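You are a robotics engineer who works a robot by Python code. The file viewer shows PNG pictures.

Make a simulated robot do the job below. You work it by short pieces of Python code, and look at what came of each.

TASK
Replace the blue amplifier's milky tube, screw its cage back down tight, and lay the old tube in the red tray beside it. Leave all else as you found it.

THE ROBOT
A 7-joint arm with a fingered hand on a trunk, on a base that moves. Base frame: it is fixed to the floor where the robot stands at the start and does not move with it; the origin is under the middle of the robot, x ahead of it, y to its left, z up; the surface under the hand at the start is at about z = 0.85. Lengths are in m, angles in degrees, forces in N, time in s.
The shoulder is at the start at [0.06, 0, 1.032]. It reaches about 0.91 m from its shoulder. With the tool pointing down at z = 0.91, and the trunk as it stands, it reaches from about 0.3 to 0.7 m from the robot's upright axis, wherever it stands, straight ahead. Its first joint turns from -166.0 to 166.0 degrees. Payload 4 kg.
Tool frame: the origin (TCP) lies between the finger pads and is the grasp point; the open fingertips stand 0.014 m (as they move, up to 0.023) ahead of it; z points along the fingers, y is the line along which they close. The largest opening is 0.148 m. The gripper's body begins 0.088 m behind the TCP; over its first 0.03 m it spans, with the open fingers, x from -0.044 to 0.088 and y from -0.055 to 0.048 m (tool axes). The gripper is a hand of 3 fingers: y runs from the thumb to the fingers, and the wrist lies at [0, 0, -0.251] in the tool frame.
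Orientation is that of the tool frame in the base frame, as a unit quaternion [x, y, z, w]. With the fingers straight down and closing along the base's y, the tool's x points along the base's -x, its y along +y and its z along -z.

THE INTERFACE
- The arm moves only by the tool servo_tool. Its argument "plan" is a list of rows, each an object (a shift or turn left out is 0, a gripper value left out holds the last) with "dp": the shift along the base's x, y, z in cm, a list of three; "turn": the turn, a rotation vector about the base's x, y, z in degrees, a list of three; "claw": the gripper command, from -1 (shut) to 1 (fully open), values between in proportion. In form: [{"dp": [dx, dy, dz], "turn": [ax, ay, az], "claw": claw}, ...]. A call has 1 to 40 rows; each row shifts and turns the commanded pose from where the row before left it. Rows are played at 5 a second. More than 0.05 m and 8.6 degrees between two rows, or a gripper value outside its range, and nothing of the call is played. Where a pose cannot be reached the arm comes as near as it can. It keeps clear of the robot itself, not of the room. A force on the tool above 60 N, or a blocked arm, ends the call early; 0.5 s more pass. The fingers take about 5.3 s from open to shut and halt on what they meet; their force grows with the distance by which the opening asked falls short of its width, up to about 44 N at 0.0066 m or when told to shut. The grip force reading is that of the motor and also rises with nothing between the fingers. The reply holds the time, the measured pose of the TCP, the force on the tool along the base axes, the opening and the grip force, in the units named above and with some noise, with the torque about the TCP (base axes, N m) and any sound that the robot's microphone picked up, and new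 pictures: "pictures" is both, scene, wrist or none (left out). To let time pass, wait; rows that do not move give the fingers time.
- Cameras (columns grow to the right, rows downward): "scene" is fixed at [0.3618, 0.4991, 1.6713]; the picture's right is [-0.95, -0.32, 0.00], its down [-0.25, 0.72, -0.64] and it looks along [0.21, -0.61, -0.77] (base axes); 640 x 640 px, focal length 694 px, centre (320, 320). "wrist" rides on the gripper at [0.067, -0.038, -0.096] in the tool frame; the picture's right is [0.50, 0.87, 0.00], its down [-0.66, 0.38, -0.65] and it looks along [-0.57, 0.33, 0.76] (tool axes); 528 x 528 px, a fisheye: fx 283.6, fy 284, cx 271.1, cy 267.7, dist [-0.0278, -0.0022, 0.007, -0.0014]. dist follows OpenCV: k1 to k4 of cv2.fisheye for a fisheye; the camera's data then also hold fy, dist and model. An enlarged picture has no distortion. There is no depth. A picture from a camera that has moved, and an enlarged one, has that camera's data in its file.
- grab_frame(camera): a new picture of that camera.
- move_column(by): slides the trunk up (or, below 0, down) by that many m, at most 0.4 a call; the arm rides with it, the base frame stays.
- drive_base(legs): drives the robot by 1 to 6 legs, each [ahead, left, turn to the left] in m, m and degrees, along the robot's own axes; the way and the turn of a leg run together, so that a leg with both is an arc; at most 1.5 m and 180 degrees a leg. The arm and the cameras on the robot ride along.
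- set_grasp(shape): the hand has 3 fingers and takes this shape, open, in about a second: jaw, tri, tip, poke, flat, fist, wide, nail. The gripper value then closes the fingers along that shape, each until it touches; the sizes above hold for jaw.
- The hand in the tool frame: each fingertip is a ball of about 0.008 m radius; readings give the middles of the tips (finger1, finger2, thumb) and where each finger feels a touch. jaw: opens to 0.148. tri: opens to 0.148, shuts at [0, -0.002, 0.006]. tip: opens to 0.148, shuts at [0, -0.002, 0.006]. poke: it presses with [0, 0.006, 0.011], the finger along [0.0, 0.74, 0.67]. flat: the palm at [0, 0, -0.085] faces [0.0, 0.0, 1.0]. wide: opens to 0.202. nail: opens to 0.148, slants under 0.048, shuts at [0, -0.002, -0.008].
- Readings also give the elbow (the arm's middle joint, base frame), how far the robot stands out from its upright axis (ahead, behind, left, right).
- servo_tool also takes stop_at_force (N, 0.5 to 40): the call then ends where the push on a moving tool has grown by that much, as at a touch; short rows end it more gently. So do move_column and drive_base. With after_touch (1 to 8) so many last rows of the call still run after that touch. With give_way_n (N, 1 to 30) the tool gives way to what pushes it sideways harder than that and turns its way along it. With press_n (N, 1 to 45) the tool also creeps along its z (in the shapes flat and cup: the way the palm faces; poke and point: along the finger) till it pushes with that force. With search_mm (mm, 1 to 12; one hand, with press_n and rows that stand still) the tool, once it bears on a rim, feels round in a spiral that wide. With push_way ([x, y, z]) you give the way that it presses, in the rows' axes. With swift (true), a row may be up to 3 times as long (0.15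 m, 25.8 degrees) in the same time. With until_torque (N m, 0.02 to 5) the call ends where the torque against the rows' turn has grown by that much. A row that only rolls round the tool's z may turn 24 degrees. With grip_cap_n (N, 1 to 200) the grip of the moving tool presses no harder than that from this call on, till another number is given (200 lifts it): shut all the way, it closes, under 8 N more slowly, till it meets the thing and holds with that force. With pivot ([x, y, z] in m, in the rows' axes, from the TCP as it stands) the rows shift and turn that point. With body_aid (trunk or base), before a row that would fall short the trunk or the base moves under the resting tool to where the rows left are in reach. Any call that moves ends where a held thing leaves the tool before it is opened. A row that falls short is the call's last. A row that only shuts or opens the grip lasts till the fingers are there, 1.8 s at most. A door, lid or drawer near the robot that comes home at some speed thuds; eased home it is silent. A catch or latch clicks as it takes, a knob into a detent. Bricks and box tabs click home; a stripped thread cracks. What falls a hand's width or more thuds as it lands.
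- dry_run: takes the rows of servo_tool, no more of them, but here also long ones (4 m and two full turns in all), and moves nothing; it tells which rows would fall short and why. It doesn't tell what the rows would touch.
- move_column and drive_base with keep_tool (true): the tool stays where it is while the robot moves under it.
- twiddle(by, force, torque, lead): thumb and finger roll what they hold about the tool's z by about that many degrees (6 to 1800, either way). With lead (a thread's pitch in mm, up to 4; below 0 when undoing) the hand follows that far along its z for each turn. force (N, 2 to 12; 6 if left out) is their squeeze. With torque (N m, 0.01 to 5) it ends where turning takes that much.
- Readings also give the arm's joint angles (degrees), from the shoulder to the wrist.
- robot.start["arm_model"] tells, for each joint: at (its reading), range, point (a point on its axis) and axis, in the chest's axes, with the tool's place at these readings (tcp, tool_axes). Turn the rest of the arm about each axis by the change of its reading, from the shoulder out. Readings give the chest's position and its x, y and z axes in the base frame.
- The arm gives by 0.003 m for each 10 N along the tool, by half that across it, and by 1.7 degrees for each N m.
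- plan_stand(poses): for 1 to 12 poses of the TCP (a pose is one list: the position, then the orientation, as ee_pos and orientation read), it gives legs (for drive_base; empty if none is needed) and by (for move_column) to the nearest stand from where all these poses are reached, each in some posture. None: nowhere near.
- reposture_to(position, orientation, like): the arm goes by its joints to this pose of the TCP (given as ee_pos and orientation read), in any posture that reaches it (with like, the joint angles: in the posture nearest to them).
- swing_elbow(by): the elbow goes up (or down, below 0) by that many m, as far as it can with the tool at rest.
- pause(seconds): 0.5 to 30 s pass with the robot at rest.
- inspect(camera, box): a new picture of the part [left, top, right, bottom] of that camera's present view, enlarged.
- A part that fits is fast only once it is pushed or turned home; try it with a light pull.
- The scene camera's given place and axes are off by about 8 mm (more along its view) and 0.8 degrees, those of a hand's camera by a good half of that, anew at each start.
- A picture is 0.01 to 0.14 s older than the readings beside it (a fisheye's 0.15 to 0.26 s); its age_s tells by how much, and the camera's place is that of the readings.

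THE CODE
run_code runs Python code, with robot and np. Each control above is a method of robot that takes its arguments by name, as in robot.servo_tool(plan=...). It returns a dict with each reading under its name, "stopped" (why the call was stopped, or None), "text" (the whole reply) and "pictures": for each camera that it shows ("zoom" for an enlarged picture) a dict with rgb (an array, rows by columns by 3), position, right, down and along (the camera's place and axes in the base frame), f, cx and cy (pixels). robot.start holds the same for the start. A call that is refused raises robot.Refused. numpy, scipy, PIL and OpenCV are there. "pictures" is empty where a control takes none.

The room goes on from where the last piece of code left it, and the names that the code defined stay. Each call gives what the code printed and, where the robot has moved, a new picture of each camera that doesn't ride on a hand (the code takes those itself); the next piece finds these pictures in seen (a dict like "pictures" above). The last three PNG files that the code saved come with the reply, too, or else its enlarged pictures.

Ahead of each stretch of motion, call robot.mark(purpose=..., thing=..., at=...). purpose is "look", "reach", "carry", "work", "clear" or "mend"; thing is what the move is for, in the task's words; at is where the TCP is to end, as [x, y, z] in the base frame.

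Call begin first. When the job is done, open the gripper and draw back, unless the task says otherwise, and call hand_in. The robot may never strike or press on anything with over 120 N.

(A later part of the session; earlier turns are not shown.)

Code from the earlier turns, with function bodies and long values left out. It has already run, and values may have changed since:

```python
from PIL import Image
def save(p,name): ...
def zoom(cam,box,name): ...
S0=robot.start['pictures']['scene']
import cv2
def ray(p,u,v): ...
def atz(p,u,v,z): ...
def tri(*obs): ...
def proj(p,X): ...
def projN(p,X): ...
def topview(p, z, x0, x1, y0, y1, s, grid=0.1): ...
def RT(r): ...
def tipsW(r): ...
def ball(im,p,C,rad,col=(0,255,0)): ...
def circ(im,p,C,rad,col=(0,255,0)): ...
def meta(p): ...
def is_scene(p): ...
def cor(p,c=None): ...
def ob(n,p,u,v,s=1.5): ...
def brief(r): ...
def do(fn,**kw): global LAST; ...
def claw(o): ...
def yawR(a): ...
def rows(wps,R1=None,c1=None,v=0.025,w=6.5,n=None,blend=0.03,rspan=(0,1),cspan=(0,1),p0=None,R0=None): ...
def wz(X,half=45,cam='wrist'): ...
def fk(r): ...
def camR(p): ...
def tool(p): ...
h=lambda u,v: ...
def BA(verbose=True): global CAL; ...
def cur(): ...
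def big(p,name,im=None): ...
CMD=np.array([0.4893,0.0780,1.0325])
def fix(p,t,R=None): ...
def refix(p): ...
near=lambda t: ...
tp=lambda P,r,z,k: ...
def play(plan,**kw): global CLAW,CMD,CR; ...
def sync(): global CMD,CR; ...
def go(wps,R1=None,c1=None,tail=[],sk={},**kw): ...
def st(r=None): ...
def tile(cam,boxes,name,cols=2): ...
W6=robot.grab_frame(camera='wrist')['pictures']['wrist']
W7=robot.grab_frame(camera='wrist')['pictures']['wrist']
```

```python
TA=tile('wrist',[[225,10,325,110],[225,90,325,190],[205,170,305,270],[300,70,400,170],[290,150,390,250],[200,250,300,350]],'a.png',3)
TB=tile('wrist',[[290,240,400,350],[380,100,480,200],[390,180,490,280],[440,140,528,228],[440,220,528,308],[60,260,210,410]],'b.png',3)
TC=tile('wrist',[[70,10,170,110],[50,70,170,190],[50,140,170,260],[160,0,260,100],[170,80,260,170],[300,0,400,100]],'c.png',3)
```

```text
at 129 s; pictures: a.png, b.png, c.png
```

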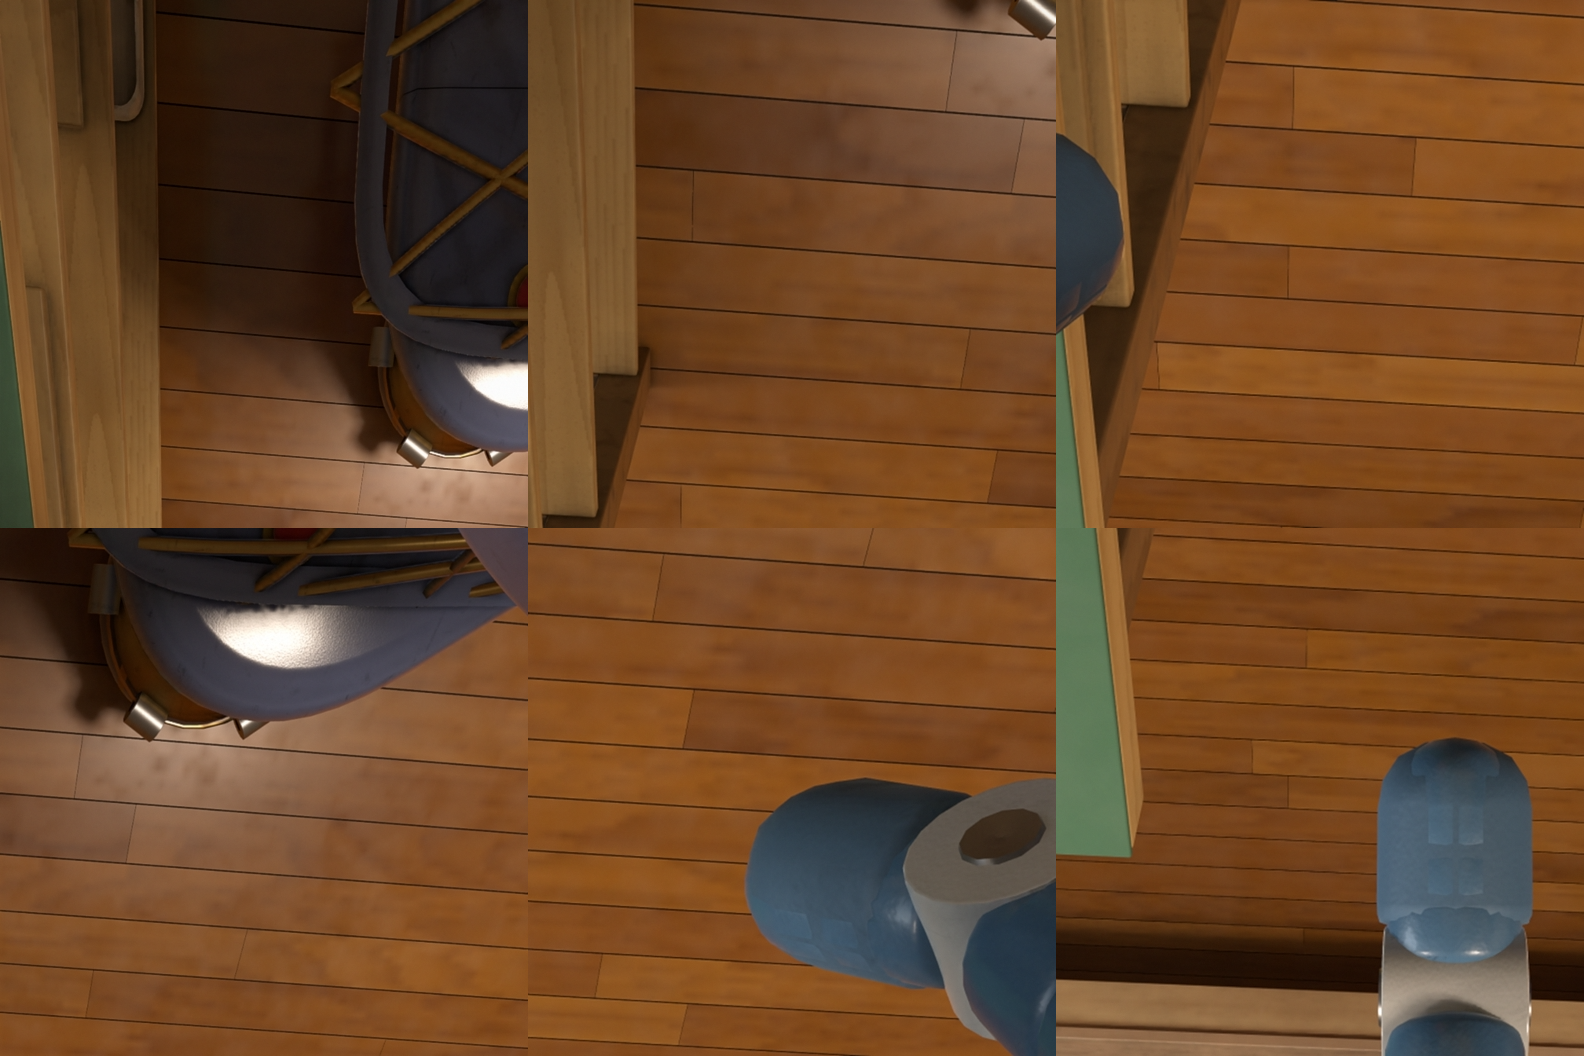

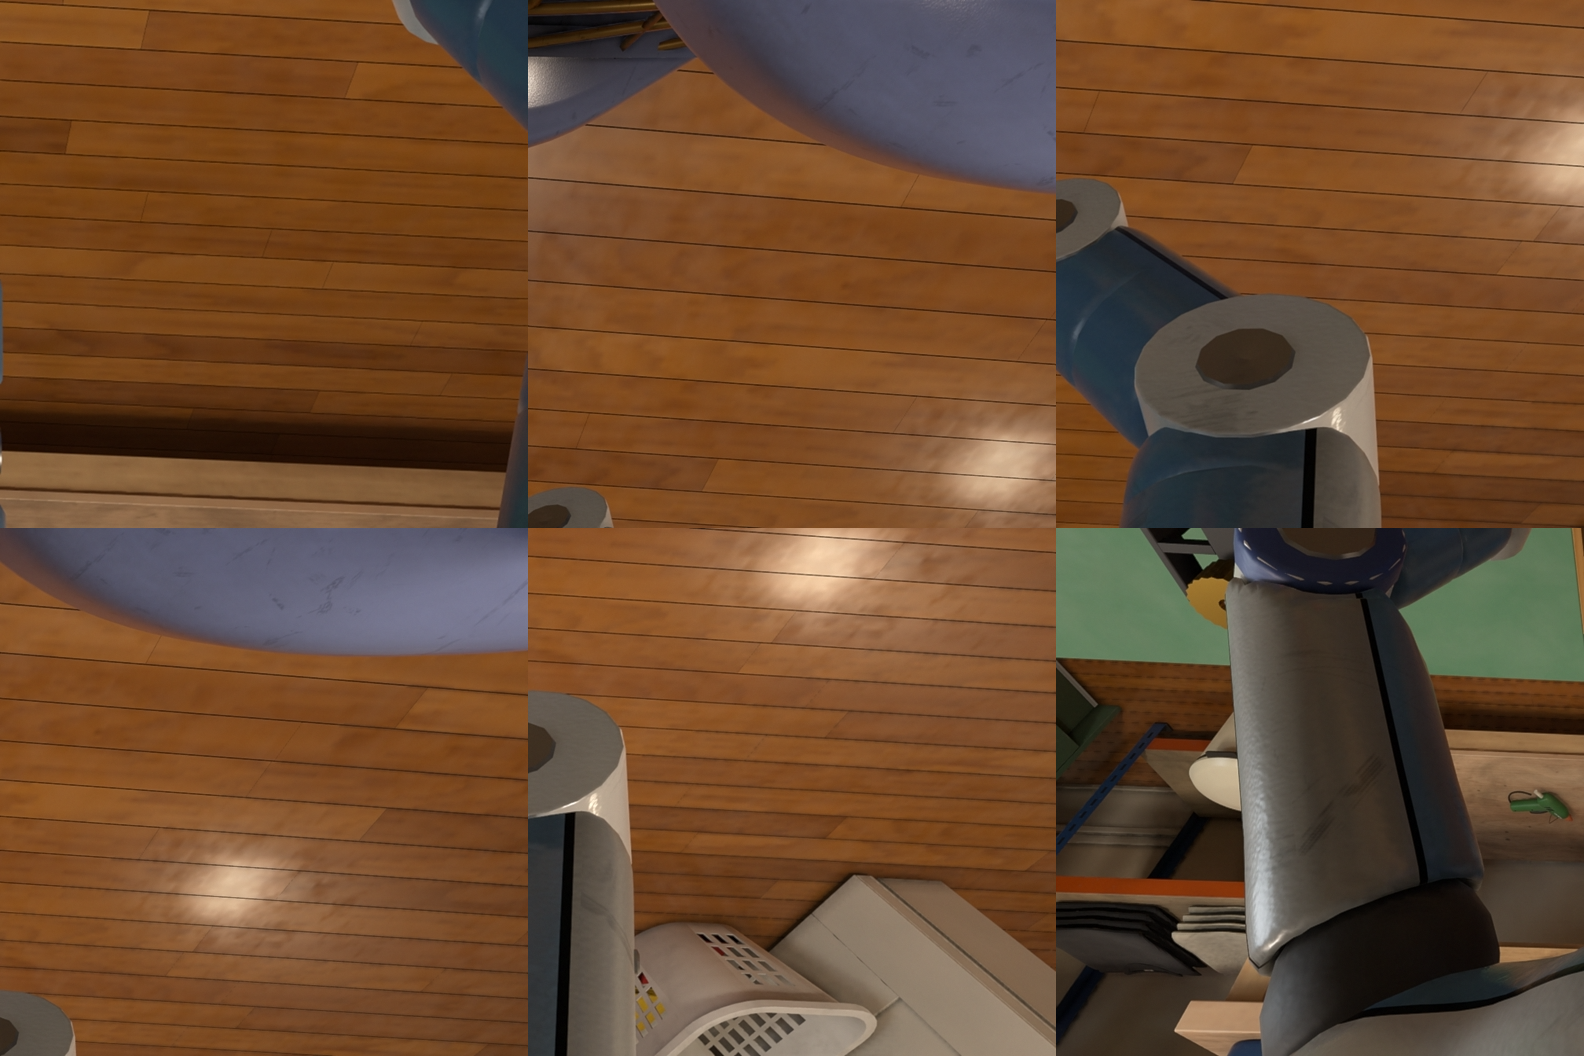

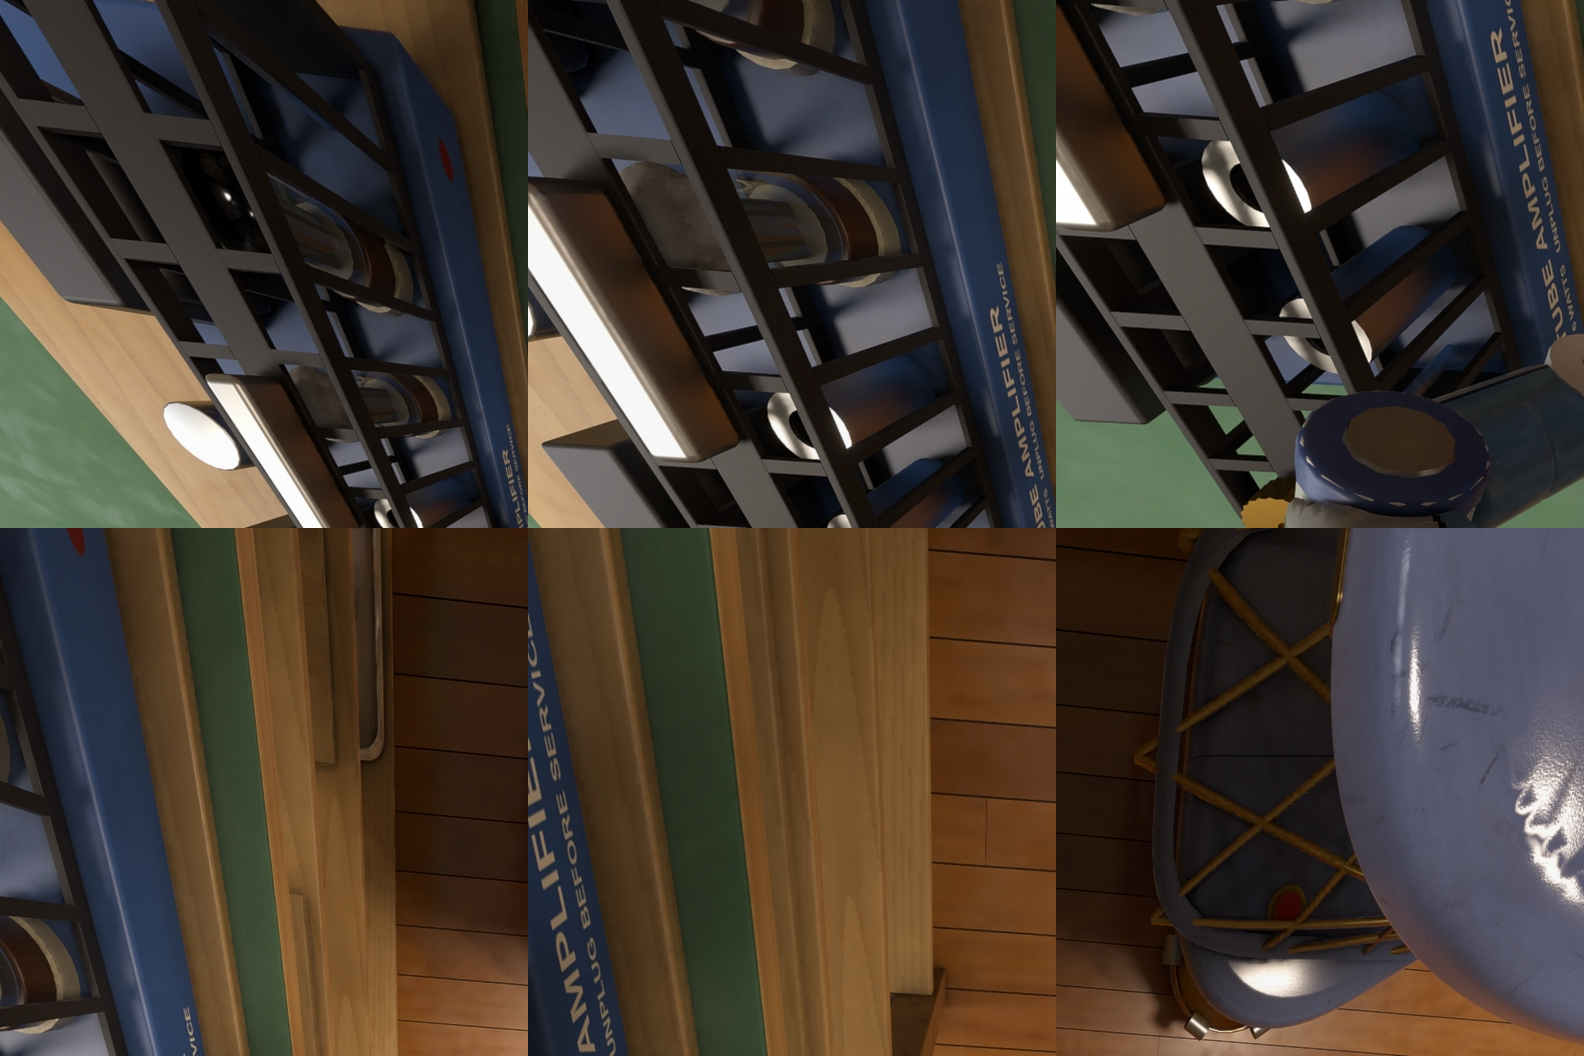

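```python
S7=robot.grab_frame(camera='scene')['pictures']['scene']
d=np.abs(cv2.GaussianBlur(S7['rgb'].astype(np.float32),(0,0),1)-cv2.GaussianBlur(S0['rgb'].astype(np.float32),(0,0),1))
Image.fromarray(np.clip(d*5,0,255).astype(np.uint8)).save('c.png')
TB=tile('wrist',[[150,320,260,430],[280,320,390,430],[440,280,528,368],[0,260,110,370],[130,240,230,340],[0,90,110,200]],'b.png',3)
W7t=robot.inspect(camera='wrist',box=[40,50,150,160])['pictures']['zoom'];W7t=fix(W7t,CMD);big(W7t,'a.png')
```

```text
at 129 s; pictures: c.png, b.png, a.png
```

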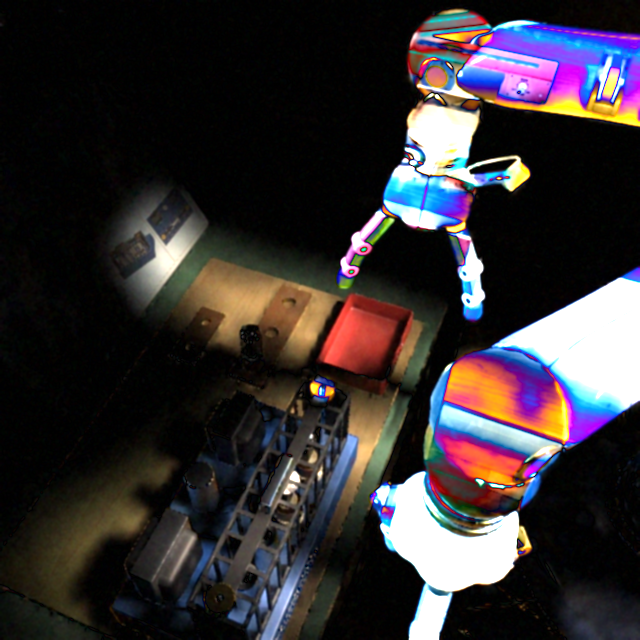

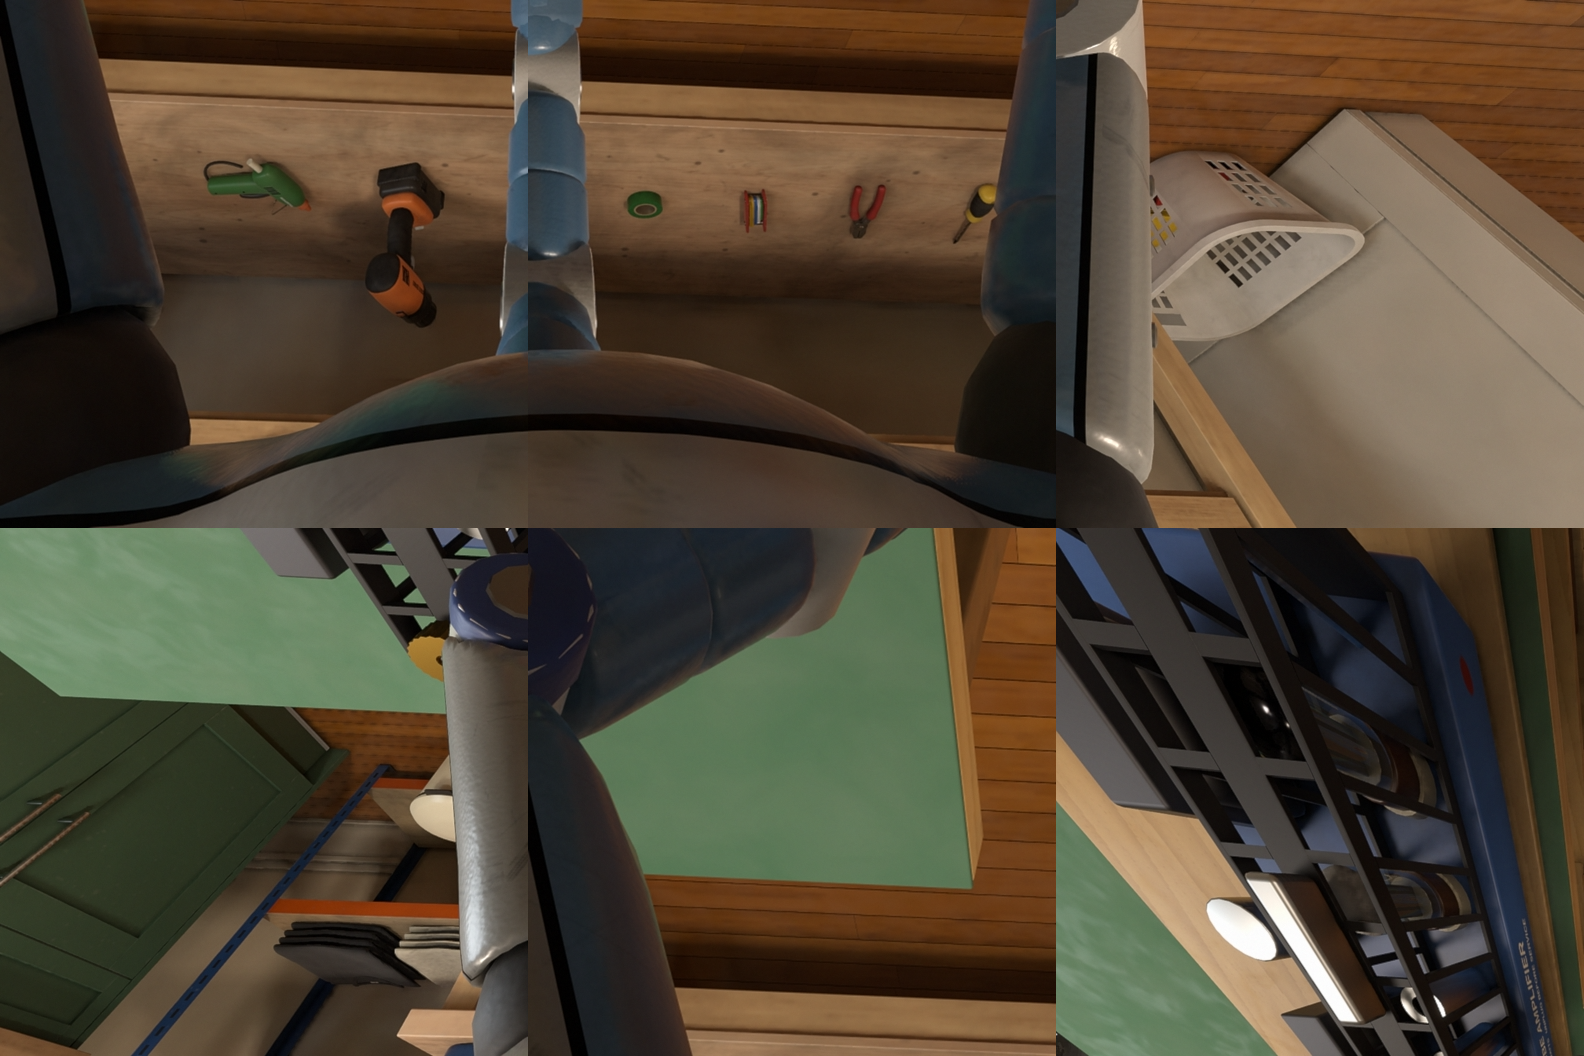

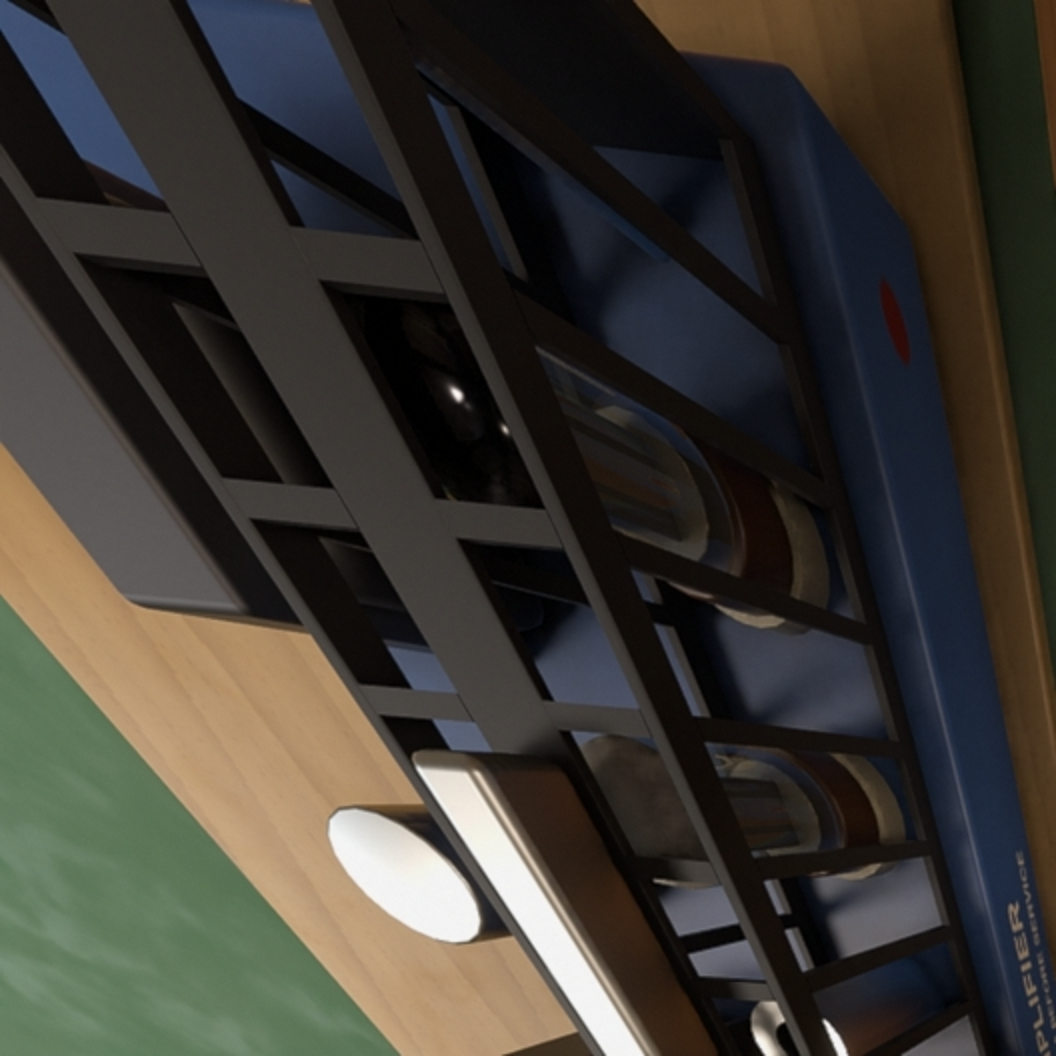

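```python
robot.mark(purpose='mend',thing='find the dropped cage nut',at=[0.22,0.42,1.08])
r=go([[0.22,0.42,1.08]],R1=yawR(120));st()
W8=robot.grab_frame(camera='wrist')['pictures']['wrist'];big(W8,'a.png')
Image.fromarray(topview(cor(W8),0.0,-2.0,1.3,-0.8,2.4,0.003,0.2)).save('b.png')
TB=tile('wrist',[[140,240,260,360],[285,240,405,360],[210,170,330,290],[150,80,270,200],[260,80,380,200],[40,100,160,220]],'c.png',3)
```

```text
time: 131.9; ee_pos: [0.2193, 0.422, 1.0792]; wrist_force: [-0.1, 0.2, 1.0]; wrist_torque: [-0.05, 0.0, 0.01]; opening: 0.0705; finger_force: 0.1; fingertips: [[0.0369, 0.0207, 0.0059], [-0.0373, 0.0212, 0.0059], [-0.0006, -0.0433, 0.005]]; joint angles: [-31.0, 21.5, 51.5, 83.7, -16.6, 82.7, -127.0]; joints allow a turn about the tool's z of: [310.0, -80.0]
  cam [0.2201 0.421  1.0807] fk [0.2203 0.4211 1.0797] CMD [0.22 0.42 1.08] rot [  0.28   0.01 119.64] chest z 1.0321
at 132 s; pictures: scene, a.png, b.png, c.png
```

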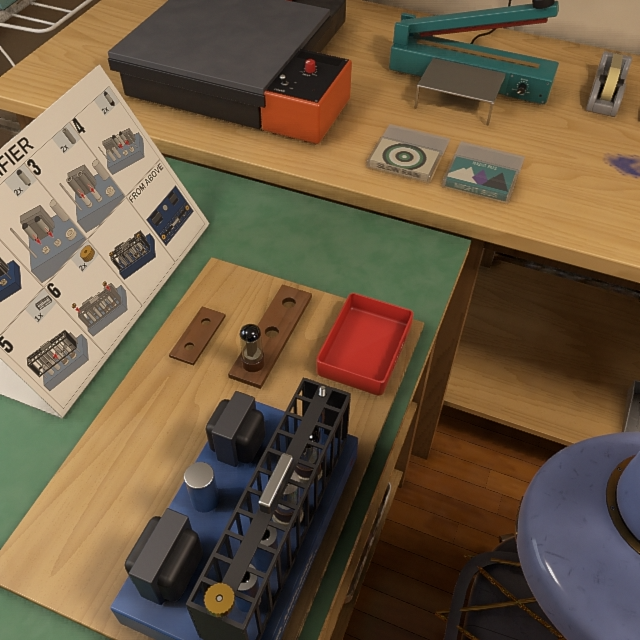

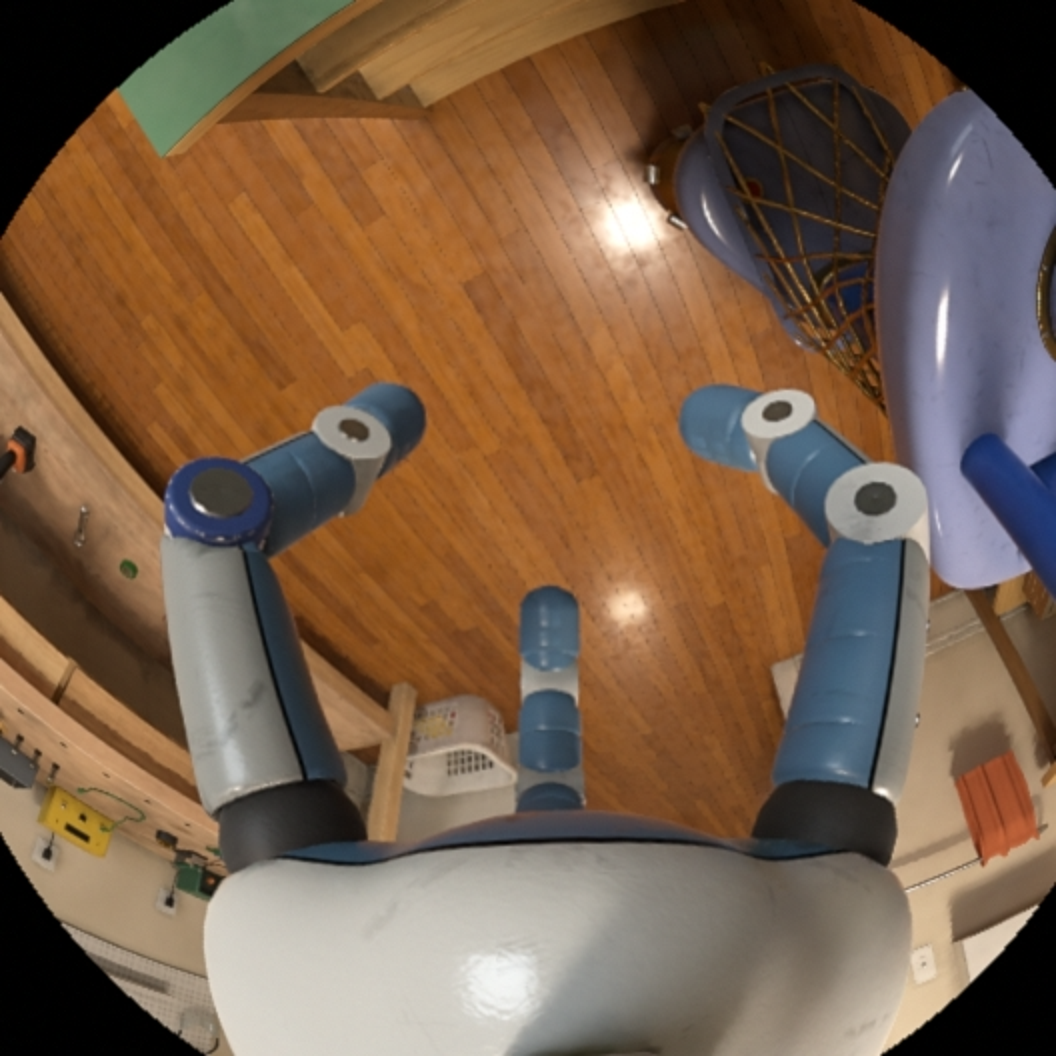

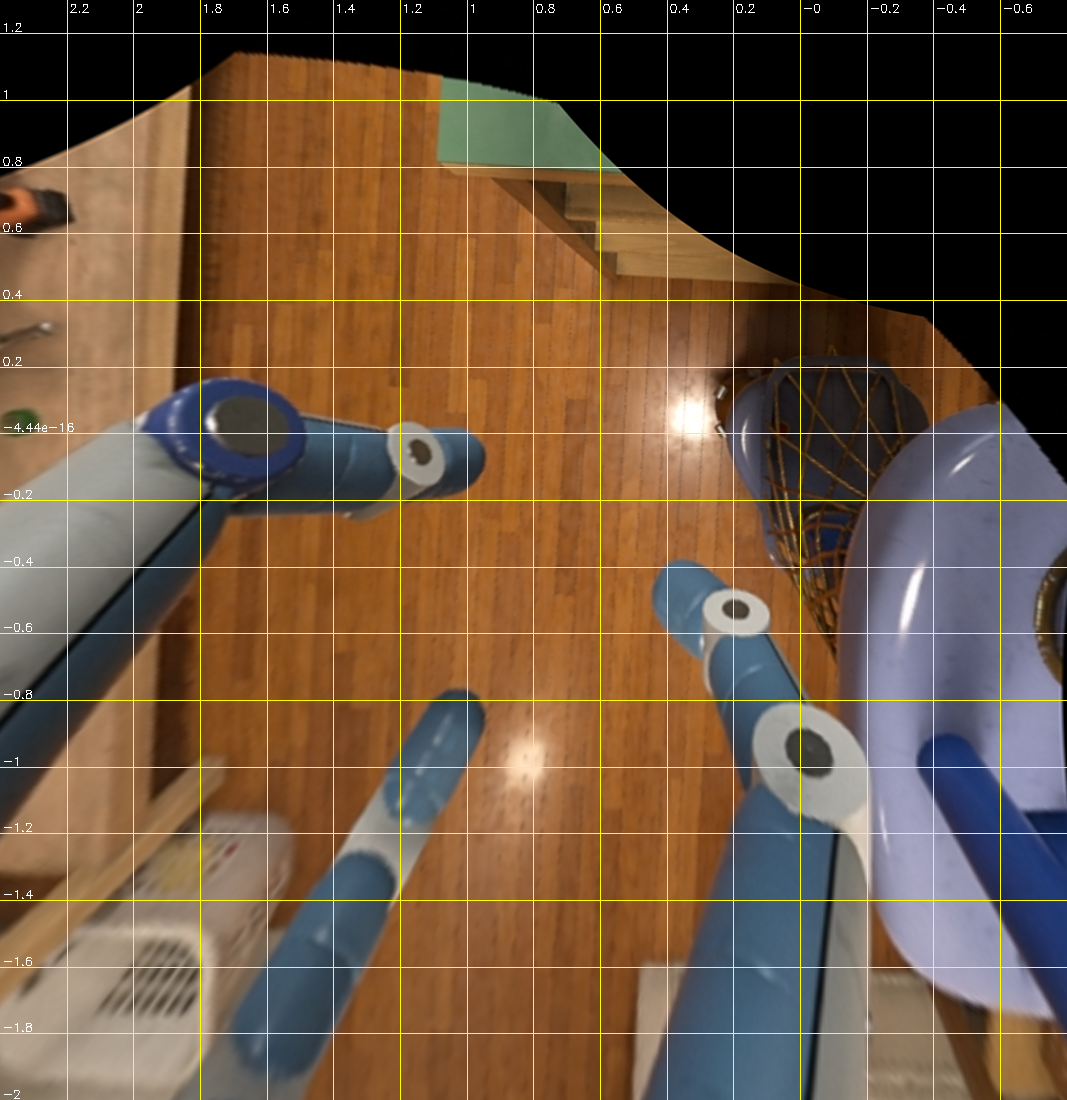

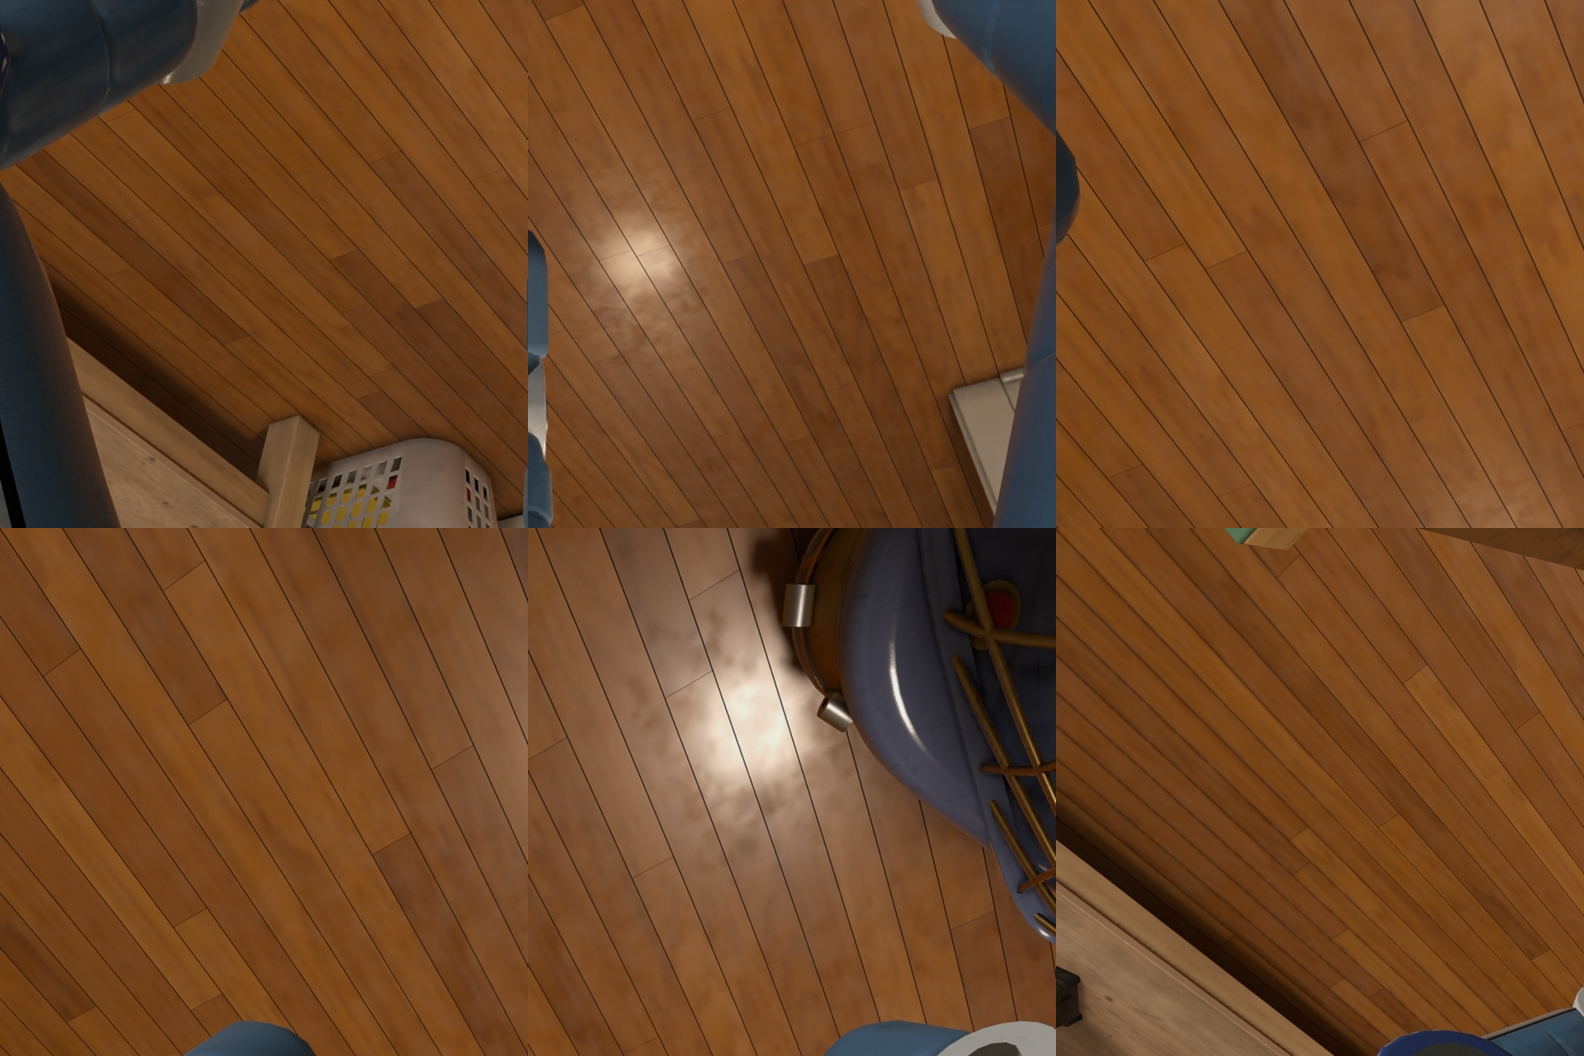

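```python
TB=tile('wrist',[[285,340,385,440],[370,90,470,190],[340,20,460,140],[390,150,470,230],[190,0,310,120],[0,50,110,160]],'c.png',3)
robot.mark(purpose='mend',thing='find the dropped cage nut',at=[0.25,0.58,1.08])
r=go([[0.25,0.58,1.05]],R1=yawR(-10),w=8.2);st()
W9=robot.grab_frame(camera='wrist')['pictures']['wrist'];big(W9,'a.png')
Image.fromarray(topview(cor(W9),0.0,-0.6,2.6,-0.8,2.4,0.003,0.2)).save('b.png')
```

```text
time: 137.0; ee_pos: [0.2483, 0.5768, 1.0508]; wrist_force: [0.1, -0.1, -0.5]; wrist_torque: [-0.02, -0.02, 0.0]; opening: 0.0706; finger_force: 0.1; fingertips: [[0.0369, 0.0207, 0.0059], [-0.0373, 0.0212, 0.0059], [-0.0006, -0.0433, 0.005]]; joint angles: [-68.5, 57.9, 21.0, 17.6, -18.5, 105.3, -6.3]; joints allow a turn about the tool's z of: [10.0, -160.0]
  cam [0.2486 0.5779 1.0503] fk [0.2489 0.5768 1.0505] CMD [0.25 0.58 1.05] rot [ 0.09 -0.1  -8.7 ] chest z 1.0322
at 137 s; pictures: scene, c.png, a.png, b.png
```

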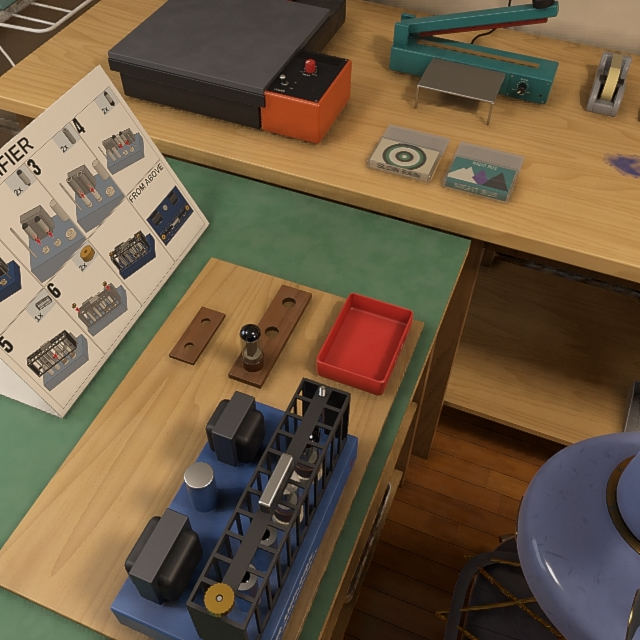

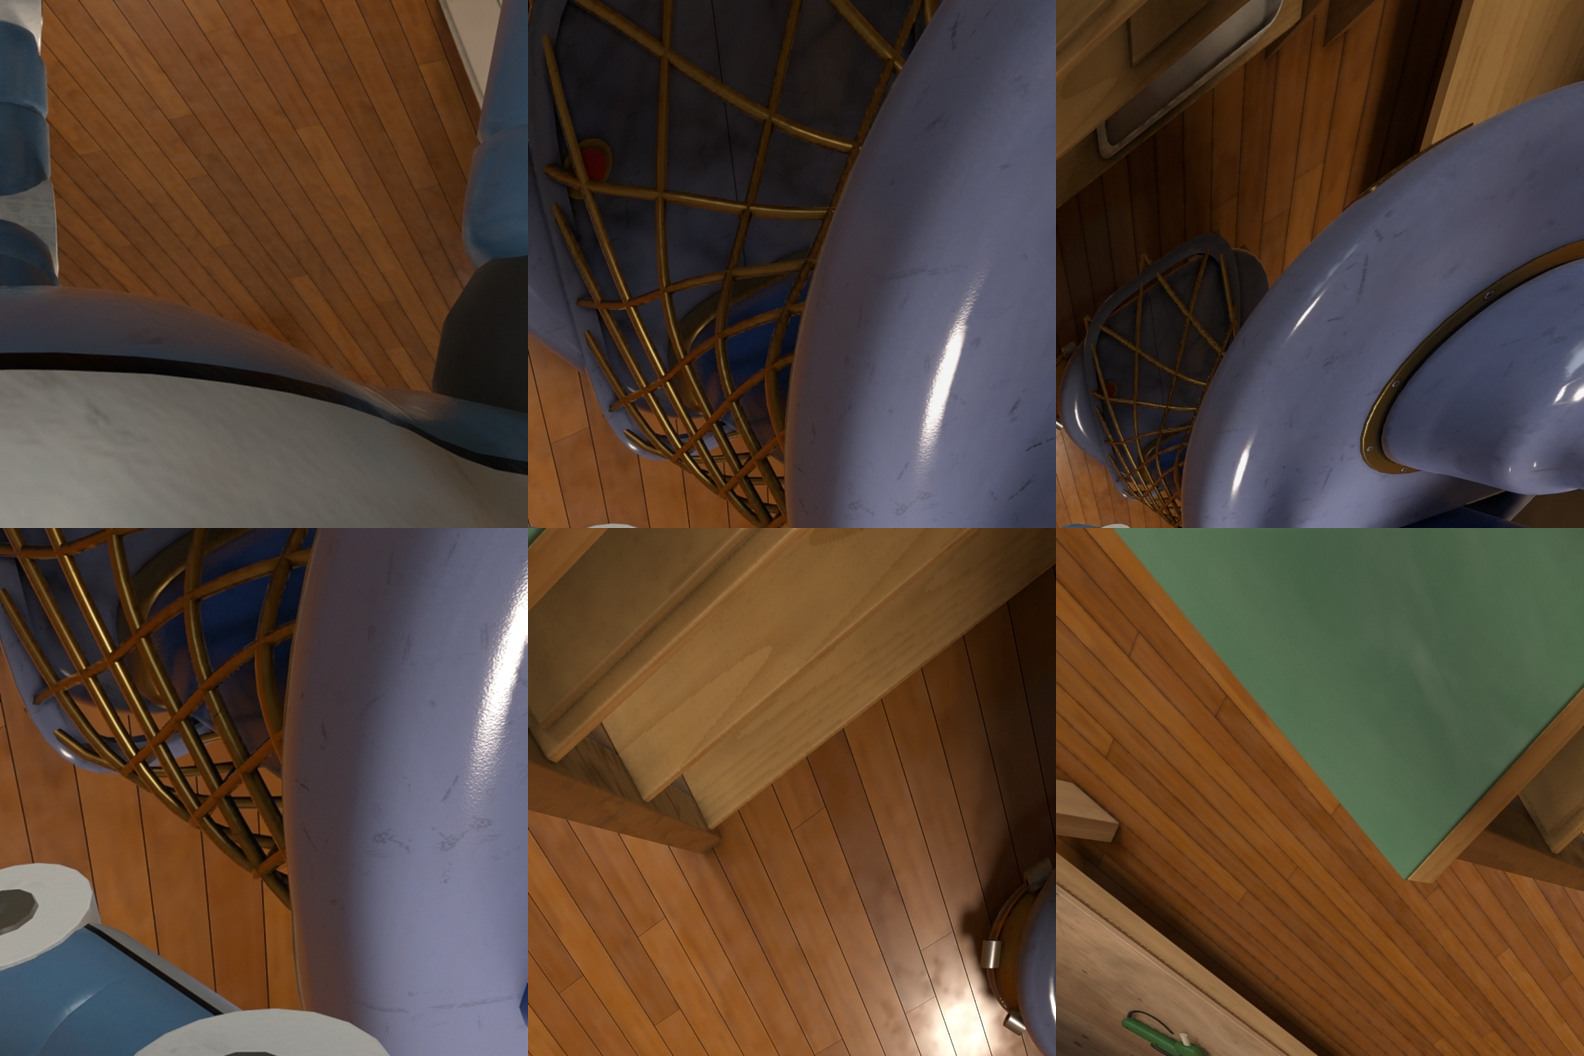

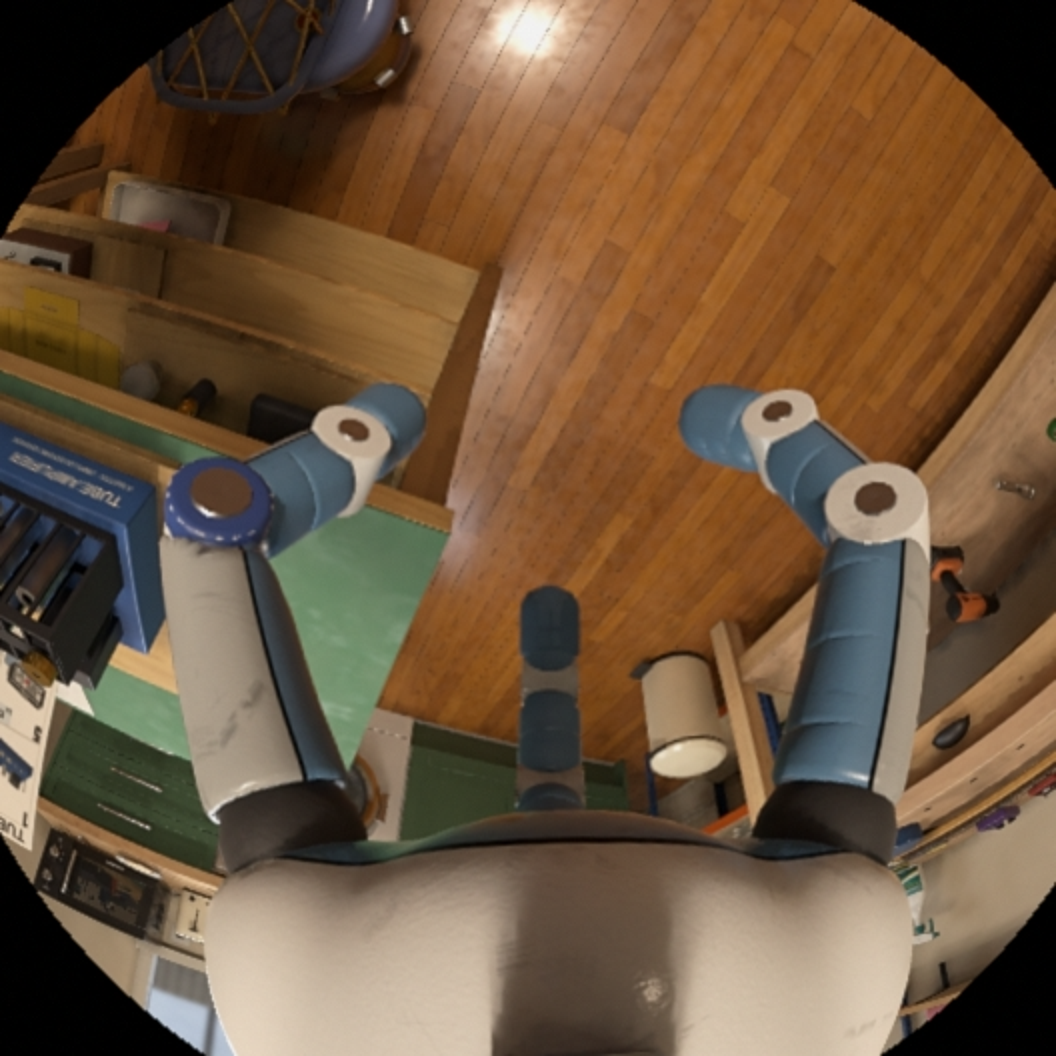

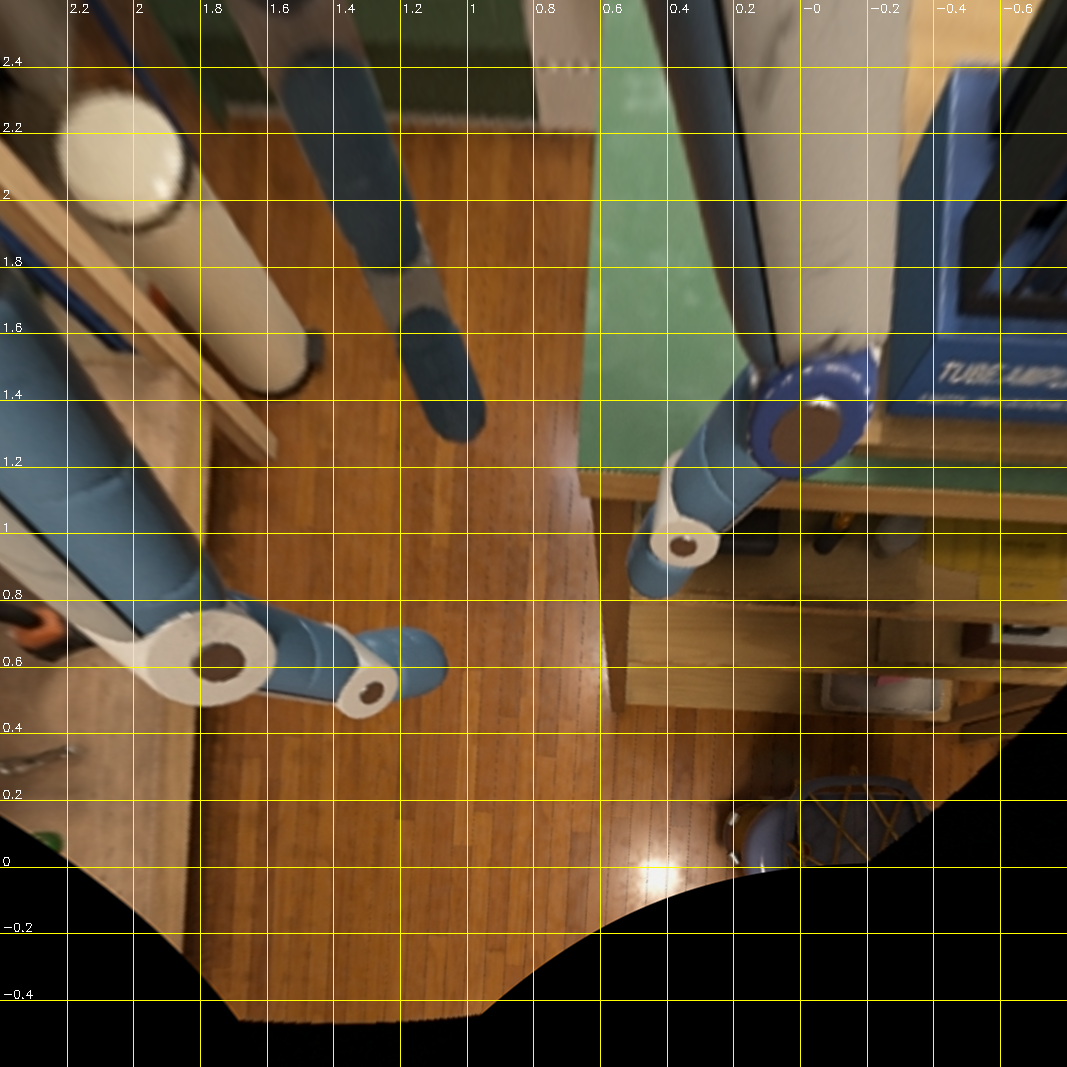

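```python
TA=tile('wrist',[[180,250,290,360],[270,250,380,360],[230,170,340,280],[280,310,370,400],[340,250,420,330],[225,90,345,210]],'a.png',3)
TB=tile('wrist',[[60,140,160,240],[40,70,140,170],[130,100,250,220],[60,10,160,110],[130,0,230,100],[0,310,110,420]],'b.png',3)
TC=tile('scene',[[285,355,365,435],[190,380,330,520],[400,440,560,600],[330,540,430,640]],'c.png',2)
```

```text
at 137 s; pictures: a.png, b.png, c.png
```

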